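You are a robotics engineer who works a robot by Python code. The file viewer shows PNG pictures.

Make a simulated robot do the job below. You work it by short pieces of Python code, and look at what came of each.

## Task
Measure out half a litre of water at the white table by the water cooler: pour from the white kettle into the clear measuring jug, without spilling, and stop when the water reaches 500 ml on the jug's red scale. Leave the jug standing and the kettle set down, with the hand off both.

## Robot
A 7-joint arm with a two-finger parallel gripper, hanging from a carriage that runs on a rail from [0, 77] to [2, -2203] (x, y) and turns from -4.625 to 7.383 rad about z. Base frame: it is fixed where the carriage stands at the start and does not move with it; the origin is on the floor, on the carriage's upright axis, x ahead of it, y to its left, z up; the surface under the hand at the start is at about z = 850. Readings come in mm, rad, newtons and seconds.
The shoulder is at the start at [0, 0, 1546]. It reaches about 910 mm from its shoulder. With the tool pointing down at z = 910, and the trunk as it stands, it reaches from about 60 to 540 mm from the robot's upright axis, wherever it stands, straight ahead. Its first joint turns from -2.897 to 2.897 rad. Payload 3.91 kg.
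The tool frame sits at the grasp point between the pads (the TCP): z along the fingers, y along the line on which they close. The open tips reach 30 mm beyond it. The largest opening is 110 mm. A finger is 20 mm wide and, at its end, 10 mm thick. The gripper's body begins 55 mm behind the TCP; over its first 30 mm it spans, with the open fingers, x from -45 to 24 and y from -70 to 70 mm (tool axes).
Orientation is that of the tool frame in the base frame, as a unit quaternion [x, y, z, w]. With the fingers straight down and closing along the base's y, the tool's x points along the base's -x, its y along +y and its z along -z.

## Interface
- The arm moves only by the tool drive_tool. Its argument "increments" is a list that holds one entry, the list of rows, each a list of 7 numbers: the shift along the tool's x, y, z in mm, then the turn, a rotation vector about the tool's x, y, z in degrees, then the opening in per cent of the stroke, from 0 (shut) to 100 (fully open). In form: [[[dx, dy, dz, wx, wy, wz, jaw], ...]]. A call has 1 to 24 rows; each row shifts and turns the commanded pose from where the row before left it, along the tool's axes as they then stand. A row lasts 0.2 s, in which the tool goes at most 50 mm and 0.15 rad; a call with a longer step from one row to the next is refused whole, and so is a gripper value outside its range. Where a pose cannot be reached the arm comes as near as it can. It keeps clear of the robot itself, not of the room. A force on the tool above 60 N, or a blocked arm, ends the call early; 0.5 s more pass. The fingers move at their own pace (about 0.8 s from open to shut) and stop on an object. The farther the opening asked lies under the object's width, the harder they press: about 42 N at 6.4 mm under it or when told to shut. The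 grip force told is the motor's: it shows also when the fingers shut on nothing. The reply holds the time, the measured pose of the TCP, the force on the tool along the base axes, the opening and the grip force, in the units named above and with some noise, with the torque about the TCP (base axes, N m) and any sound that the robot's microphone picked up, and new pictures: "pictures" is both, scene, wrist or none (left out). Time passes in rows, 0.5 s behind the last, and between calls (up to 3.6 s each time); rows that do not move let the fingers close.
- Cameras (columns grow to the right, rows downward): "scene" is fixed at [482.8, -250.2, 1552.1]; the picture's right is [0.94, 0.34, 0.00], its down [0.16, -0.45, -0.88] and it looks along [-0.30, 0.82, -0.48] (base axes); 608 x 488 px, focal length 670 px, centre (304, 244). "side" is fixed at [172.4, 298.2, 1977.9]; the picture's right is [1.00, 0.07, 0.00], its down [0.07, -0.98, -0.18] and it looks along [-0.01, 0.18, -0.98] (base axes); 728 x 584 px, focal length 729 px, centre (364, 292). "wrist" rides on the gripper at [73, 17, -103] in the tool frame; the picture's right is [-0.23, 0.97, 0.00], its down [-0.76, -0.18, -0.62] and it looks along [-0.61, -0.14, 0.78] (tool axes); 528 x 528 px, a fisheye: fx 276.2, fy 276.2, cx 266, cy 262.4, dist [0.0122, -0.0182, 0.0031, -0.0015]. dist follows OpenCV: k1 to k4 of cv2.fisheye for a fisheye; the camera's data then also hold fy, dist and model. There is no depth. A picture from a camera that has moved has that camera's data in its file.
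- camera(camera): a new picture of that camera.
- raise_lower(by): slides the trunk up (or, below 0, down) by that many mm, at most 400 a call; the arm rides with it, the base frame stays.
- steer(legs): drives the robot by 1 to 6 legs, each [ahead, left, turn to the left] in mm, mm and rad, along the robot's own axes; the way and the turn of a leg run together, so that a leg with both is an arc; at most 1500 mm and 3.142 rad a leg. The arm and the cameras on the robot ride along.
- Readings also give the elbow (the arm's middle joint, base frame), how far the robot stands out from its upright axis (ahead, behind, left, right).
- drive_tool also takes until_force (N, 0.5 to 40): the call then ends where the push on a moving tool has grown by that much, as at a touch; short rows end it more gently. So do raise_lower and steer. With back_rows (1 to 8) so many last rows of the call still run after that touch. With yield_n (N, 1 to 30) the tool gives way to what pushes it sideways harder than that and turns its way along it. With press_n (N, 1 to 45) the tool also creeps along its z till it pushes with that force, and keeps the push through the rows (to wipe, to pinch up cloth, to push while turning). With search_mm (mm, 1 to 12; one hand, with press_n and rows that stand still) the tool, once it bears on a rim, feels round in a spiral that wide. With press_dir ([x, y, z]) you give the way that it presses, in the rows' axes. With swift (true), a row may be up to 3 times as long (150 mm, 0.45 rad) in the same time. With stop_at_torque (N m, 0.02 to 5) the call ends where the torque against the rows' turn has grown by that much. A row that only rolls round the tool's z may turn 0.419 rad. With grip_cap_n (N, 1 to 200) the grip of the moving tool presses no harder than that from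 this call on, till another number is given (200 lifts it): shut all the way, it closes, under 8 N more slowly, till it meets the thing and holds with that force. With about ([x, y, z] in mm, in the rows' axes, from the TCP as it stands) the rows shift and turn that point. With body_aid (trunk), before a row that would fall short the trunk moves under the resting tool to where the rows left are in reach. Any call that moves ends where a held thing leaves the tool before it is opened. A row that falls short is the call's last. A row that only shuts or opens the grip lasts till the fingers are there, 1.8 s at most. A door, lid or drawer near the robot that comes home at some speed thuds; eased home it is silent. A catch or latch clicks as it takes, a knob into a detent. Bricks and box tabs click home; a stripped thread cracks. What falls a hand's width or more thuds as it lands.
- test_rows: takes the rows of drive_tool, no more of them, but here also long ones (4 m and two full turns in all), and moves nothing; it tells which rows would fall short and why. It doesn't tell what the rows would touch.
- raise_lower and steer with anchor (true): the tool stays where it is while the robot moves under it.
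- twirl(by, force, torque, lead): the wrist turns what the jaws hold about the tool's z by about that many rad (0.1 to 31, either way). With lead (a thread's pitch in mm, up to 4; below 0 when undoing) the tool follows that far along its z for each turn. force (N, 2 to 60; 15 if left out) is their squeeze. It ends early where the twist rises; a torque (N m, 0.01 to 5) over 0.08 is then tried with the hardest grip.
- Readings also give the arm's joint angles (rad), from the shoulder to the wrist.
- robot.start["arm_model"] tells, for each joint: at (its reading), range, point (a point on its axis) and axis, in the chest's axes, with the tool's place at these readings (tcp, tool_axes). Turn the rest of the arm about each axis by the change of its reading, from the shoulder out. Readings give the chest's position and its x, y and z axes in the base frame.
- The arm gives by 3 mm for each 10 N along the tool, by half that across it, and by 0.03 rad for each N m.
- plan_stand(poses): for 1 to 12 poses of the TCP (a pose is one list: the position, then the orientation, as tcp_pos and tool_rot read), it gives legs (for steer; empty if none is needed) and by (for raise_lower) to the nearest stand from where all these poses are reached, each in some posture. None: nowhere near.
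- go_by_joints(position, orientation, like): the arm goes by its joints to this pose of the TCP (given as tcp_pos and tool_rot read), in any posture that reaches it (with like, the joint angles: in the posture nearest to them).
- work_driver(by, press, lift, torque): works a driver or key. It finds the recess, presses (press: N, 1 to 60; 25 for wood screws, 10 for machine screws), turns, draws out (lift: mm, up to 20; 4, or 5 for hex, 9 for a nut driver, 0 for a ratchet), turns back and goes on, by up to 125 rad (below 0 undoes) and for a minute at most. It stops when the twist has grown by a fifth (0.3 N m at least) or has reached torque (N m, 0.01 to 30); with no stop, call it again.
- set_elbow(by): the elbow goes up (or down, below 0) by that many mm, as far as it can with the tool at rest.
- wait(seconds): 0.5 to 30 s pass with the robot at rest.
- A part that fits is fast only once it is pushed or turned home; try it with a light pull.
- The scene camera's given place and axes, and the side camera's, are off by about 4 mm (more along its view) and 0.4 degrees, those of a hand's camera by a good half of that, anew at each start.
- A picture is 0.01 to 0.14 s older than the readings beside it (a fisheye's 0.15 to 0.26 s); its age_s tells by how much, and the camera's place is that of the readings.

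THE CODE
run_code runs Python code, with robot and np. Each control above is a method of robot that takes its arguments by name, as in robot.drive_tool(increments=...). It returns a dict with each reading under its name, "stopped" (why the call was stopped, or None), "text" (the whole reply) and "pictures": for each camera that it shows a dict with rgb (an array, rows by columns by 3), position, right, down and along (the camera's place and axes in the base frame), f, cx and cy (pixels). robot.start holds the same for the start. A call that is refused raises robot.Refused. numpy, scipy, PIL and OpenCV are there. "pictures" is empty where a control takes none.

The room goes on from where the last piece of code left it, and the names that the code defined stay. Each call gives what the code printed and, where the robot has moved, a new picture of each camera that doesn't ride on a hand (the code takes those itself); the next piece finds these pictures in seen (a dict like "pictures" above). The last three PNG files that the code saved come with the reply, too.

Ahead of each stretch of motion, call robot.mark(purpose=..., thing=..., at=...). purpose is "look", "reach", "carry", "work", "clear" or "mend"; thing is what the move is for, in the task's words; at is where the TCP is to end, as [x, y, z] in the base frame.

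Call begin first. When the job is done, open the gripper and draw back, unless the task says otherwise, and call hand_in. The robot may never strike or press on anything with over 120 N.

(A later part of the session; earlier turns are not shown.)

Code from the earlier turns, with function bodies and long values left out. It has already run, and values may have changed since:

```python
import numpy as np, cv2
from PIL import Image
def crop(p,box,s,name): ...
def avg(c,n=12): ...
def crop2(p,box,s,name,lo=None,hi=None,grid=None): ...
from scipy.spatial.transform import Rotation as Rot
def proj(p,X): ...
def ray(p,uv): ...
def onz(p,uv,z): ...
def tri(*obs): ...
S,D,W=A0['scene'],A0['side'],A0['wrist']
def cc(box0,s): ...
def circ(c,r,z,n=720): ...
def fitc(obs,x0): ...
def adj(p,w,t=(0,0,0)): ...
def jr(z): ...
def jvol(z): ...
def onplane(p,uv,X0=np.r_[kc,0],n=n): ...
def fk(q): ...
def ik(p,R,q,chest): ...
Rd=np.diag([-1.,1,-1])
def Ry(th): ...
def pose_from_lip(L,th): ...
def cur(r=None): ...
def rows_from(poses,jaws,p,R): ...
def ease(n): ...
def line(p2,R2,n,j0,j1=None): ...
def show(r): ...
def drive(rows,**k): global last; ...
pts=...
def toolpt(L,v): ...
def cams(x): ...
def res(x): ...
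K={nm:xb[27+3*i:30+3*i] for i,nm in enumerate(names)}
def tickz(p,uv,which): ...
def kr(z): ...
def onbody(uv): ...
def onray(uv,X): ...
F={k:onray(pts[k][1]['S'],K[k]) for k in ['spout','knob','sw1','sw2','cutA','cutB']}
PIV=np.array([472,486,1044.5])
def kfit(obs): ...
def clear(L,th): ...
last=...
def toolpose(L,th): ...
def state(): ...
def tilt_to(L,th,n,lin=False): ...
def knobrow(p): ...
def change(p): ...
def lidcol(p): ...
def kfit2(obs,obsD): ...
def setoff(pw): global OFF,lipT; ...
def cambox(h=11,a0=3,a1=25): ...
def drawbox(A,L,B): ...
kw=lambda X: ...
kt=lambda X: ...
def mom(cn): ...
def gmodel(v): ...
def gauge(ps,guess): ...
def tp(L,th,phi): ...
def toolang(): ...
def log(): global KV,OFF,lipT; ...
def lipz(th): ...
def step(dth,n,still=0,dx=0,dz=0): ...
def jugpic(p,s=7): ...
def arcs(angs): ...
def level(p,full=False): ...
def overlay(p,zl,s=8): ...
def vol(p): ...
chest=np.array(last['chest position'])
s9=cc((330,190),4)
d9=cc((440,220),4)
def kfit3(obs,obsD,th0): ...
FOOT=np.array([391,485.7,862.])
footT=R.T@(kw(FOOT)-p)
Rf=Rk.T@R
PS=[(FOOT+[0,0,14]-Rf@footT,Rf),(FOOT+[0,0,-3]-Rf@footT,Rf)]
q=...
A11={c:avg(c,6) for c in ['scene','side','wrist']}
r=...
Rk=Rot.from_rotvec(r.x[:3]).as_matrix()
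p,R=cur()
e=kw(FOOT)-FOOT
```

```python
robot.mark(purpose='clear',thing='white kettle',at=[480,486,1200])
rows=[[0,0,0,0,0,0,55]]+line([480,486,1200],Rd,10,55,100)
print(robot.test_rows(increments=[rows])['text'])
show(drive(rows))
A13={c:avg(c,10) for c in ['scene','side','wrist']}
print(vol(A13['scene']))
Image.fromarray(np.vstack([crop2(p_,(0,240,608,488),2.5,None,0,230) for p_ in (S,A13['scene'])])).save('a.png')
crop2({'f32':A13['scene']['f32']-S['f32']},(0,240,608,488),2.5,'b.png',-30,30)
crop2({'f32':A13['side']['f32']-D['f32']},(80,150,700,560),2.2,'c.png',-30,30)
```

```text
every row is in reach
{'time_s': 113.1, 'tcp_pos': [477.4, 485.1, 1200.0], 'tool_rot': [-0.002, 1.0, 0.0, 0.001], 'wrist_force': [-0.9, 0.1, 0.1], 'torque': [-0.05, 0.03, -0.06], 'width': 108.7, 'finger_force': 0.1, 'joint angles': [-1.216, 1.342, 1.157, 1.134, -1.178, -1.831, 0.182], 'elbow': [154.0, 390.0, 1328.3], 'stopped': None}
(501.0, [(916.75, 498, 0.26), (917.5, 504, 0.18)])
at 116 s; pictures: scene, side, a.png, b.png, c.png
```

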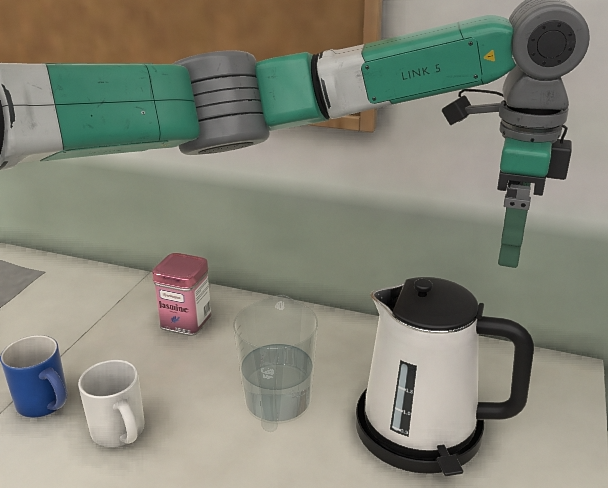

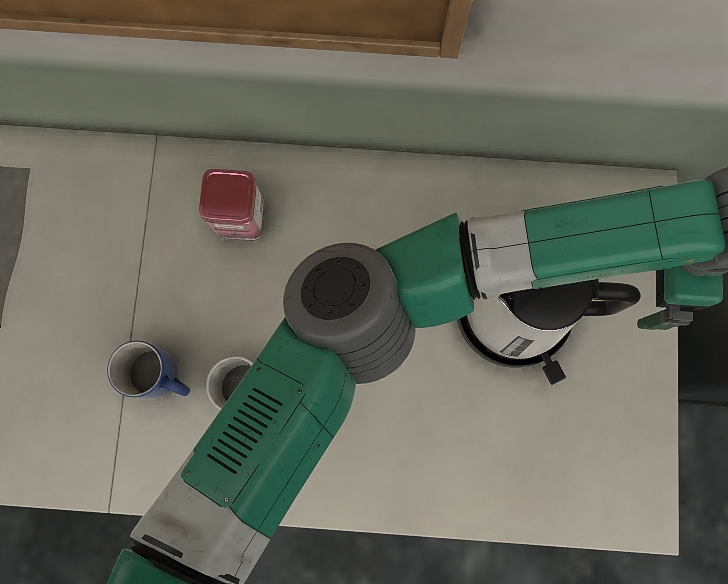

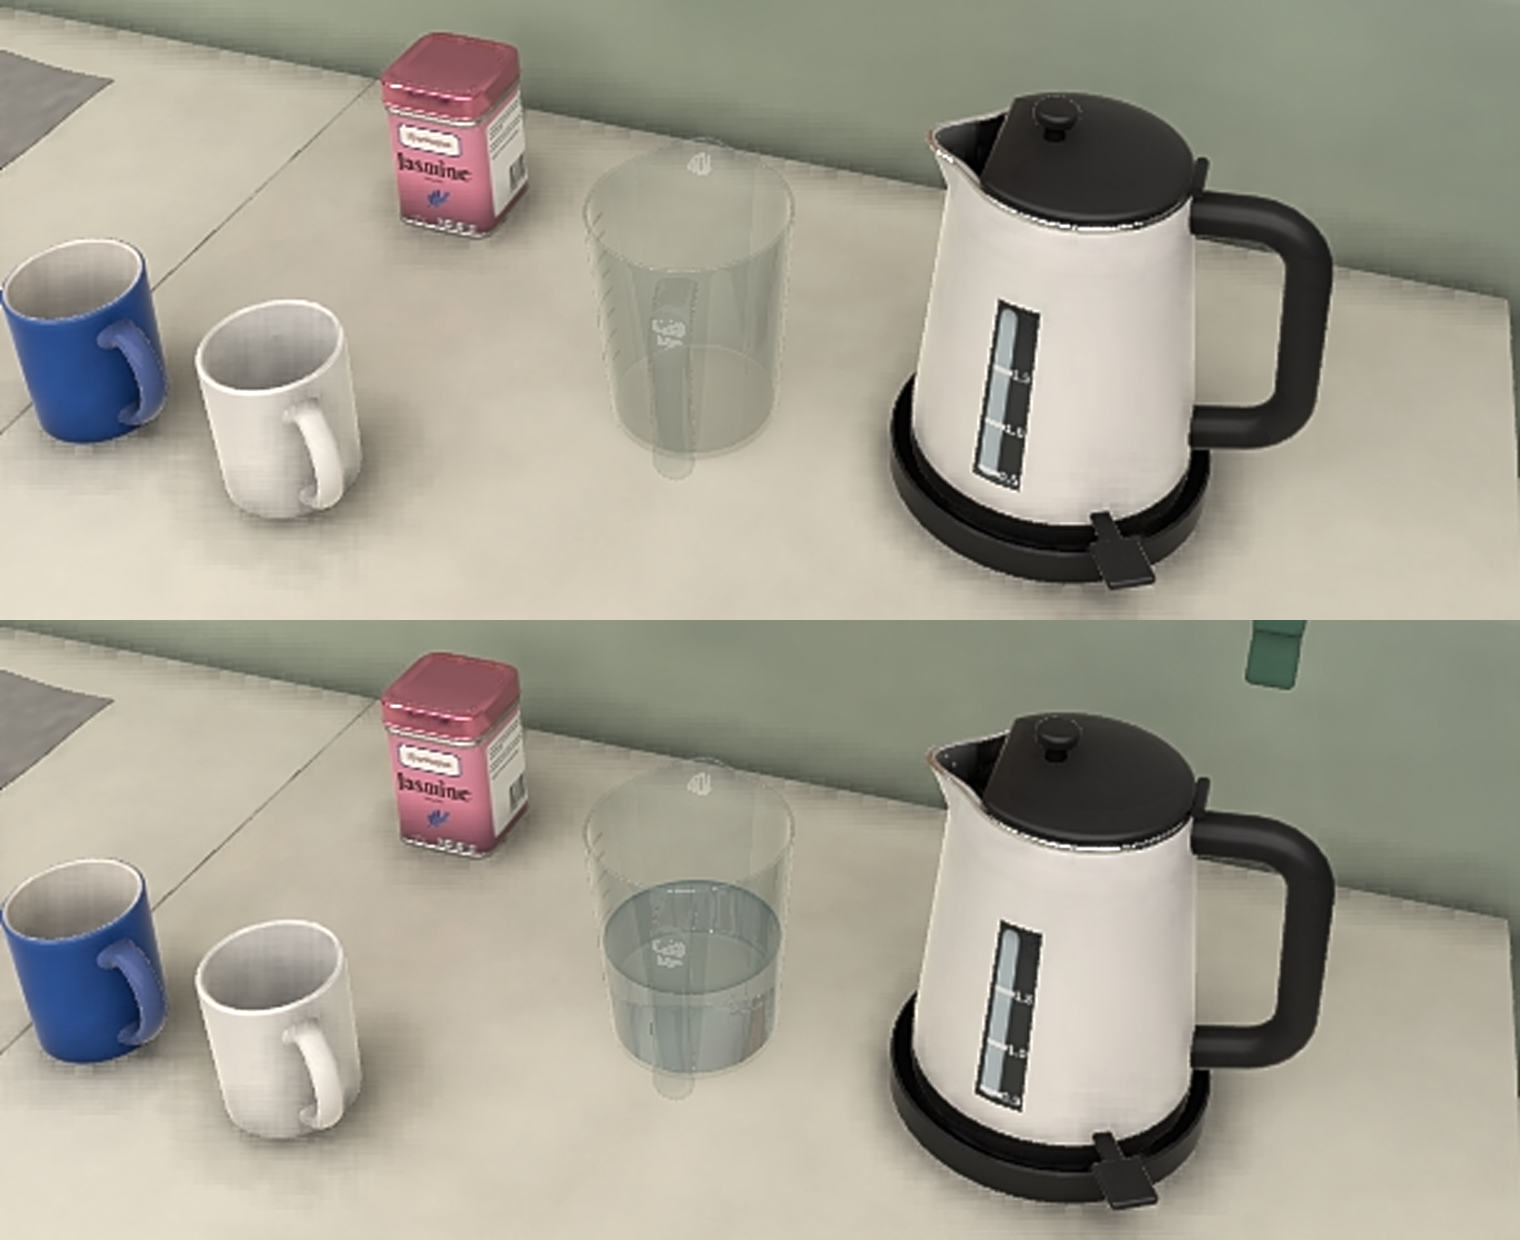

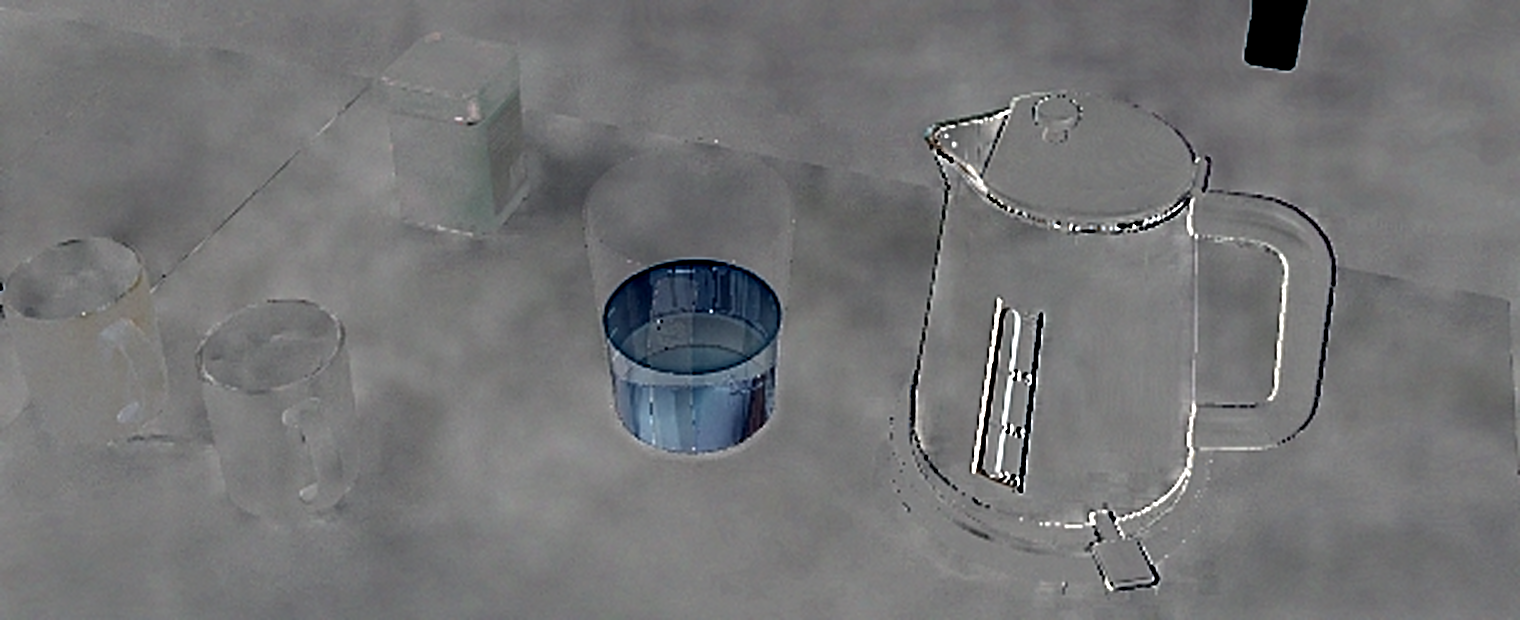

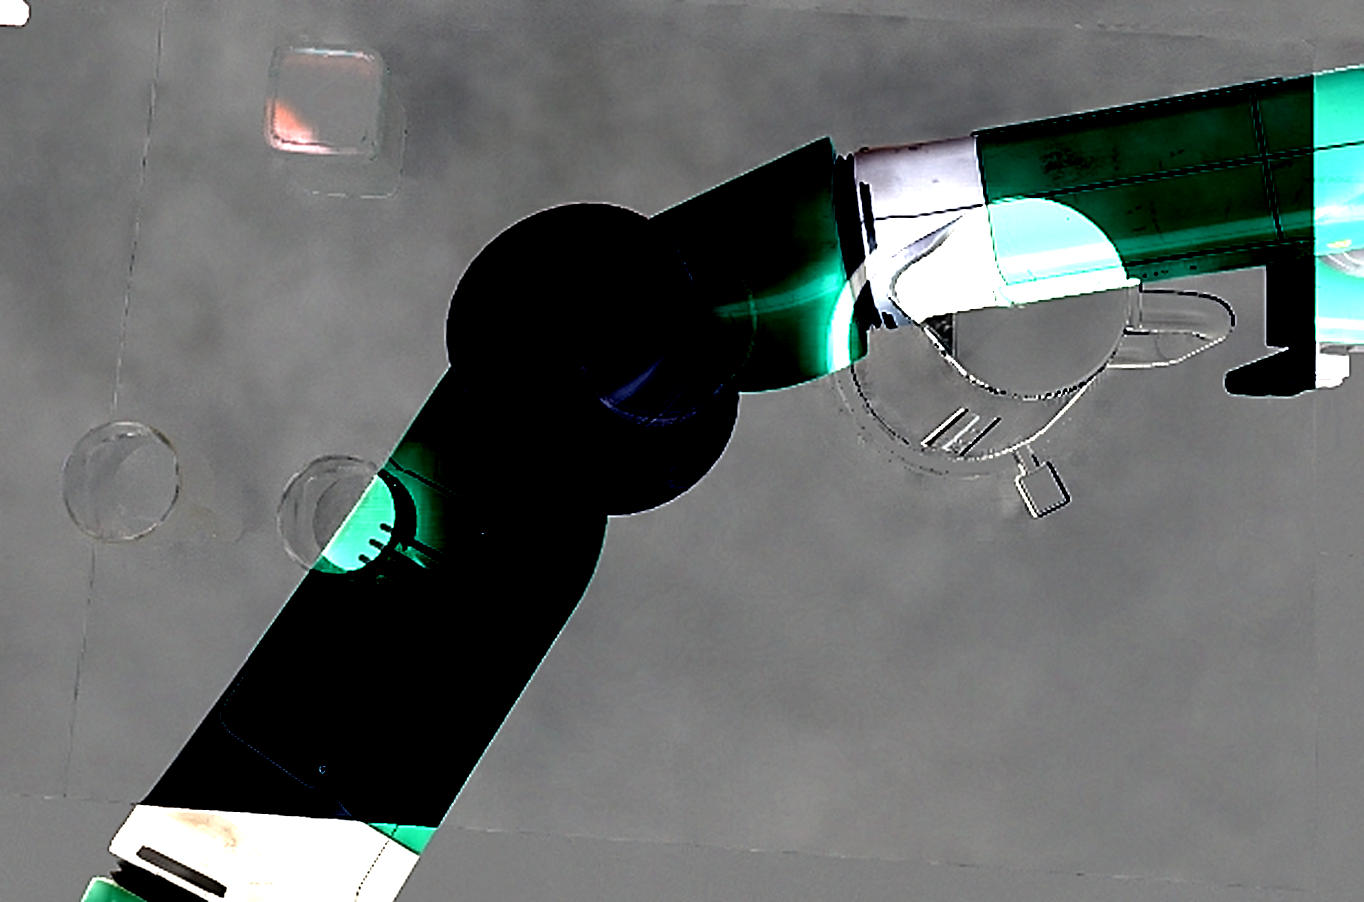

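Request:
hand_in()

```text
Handed in.
```

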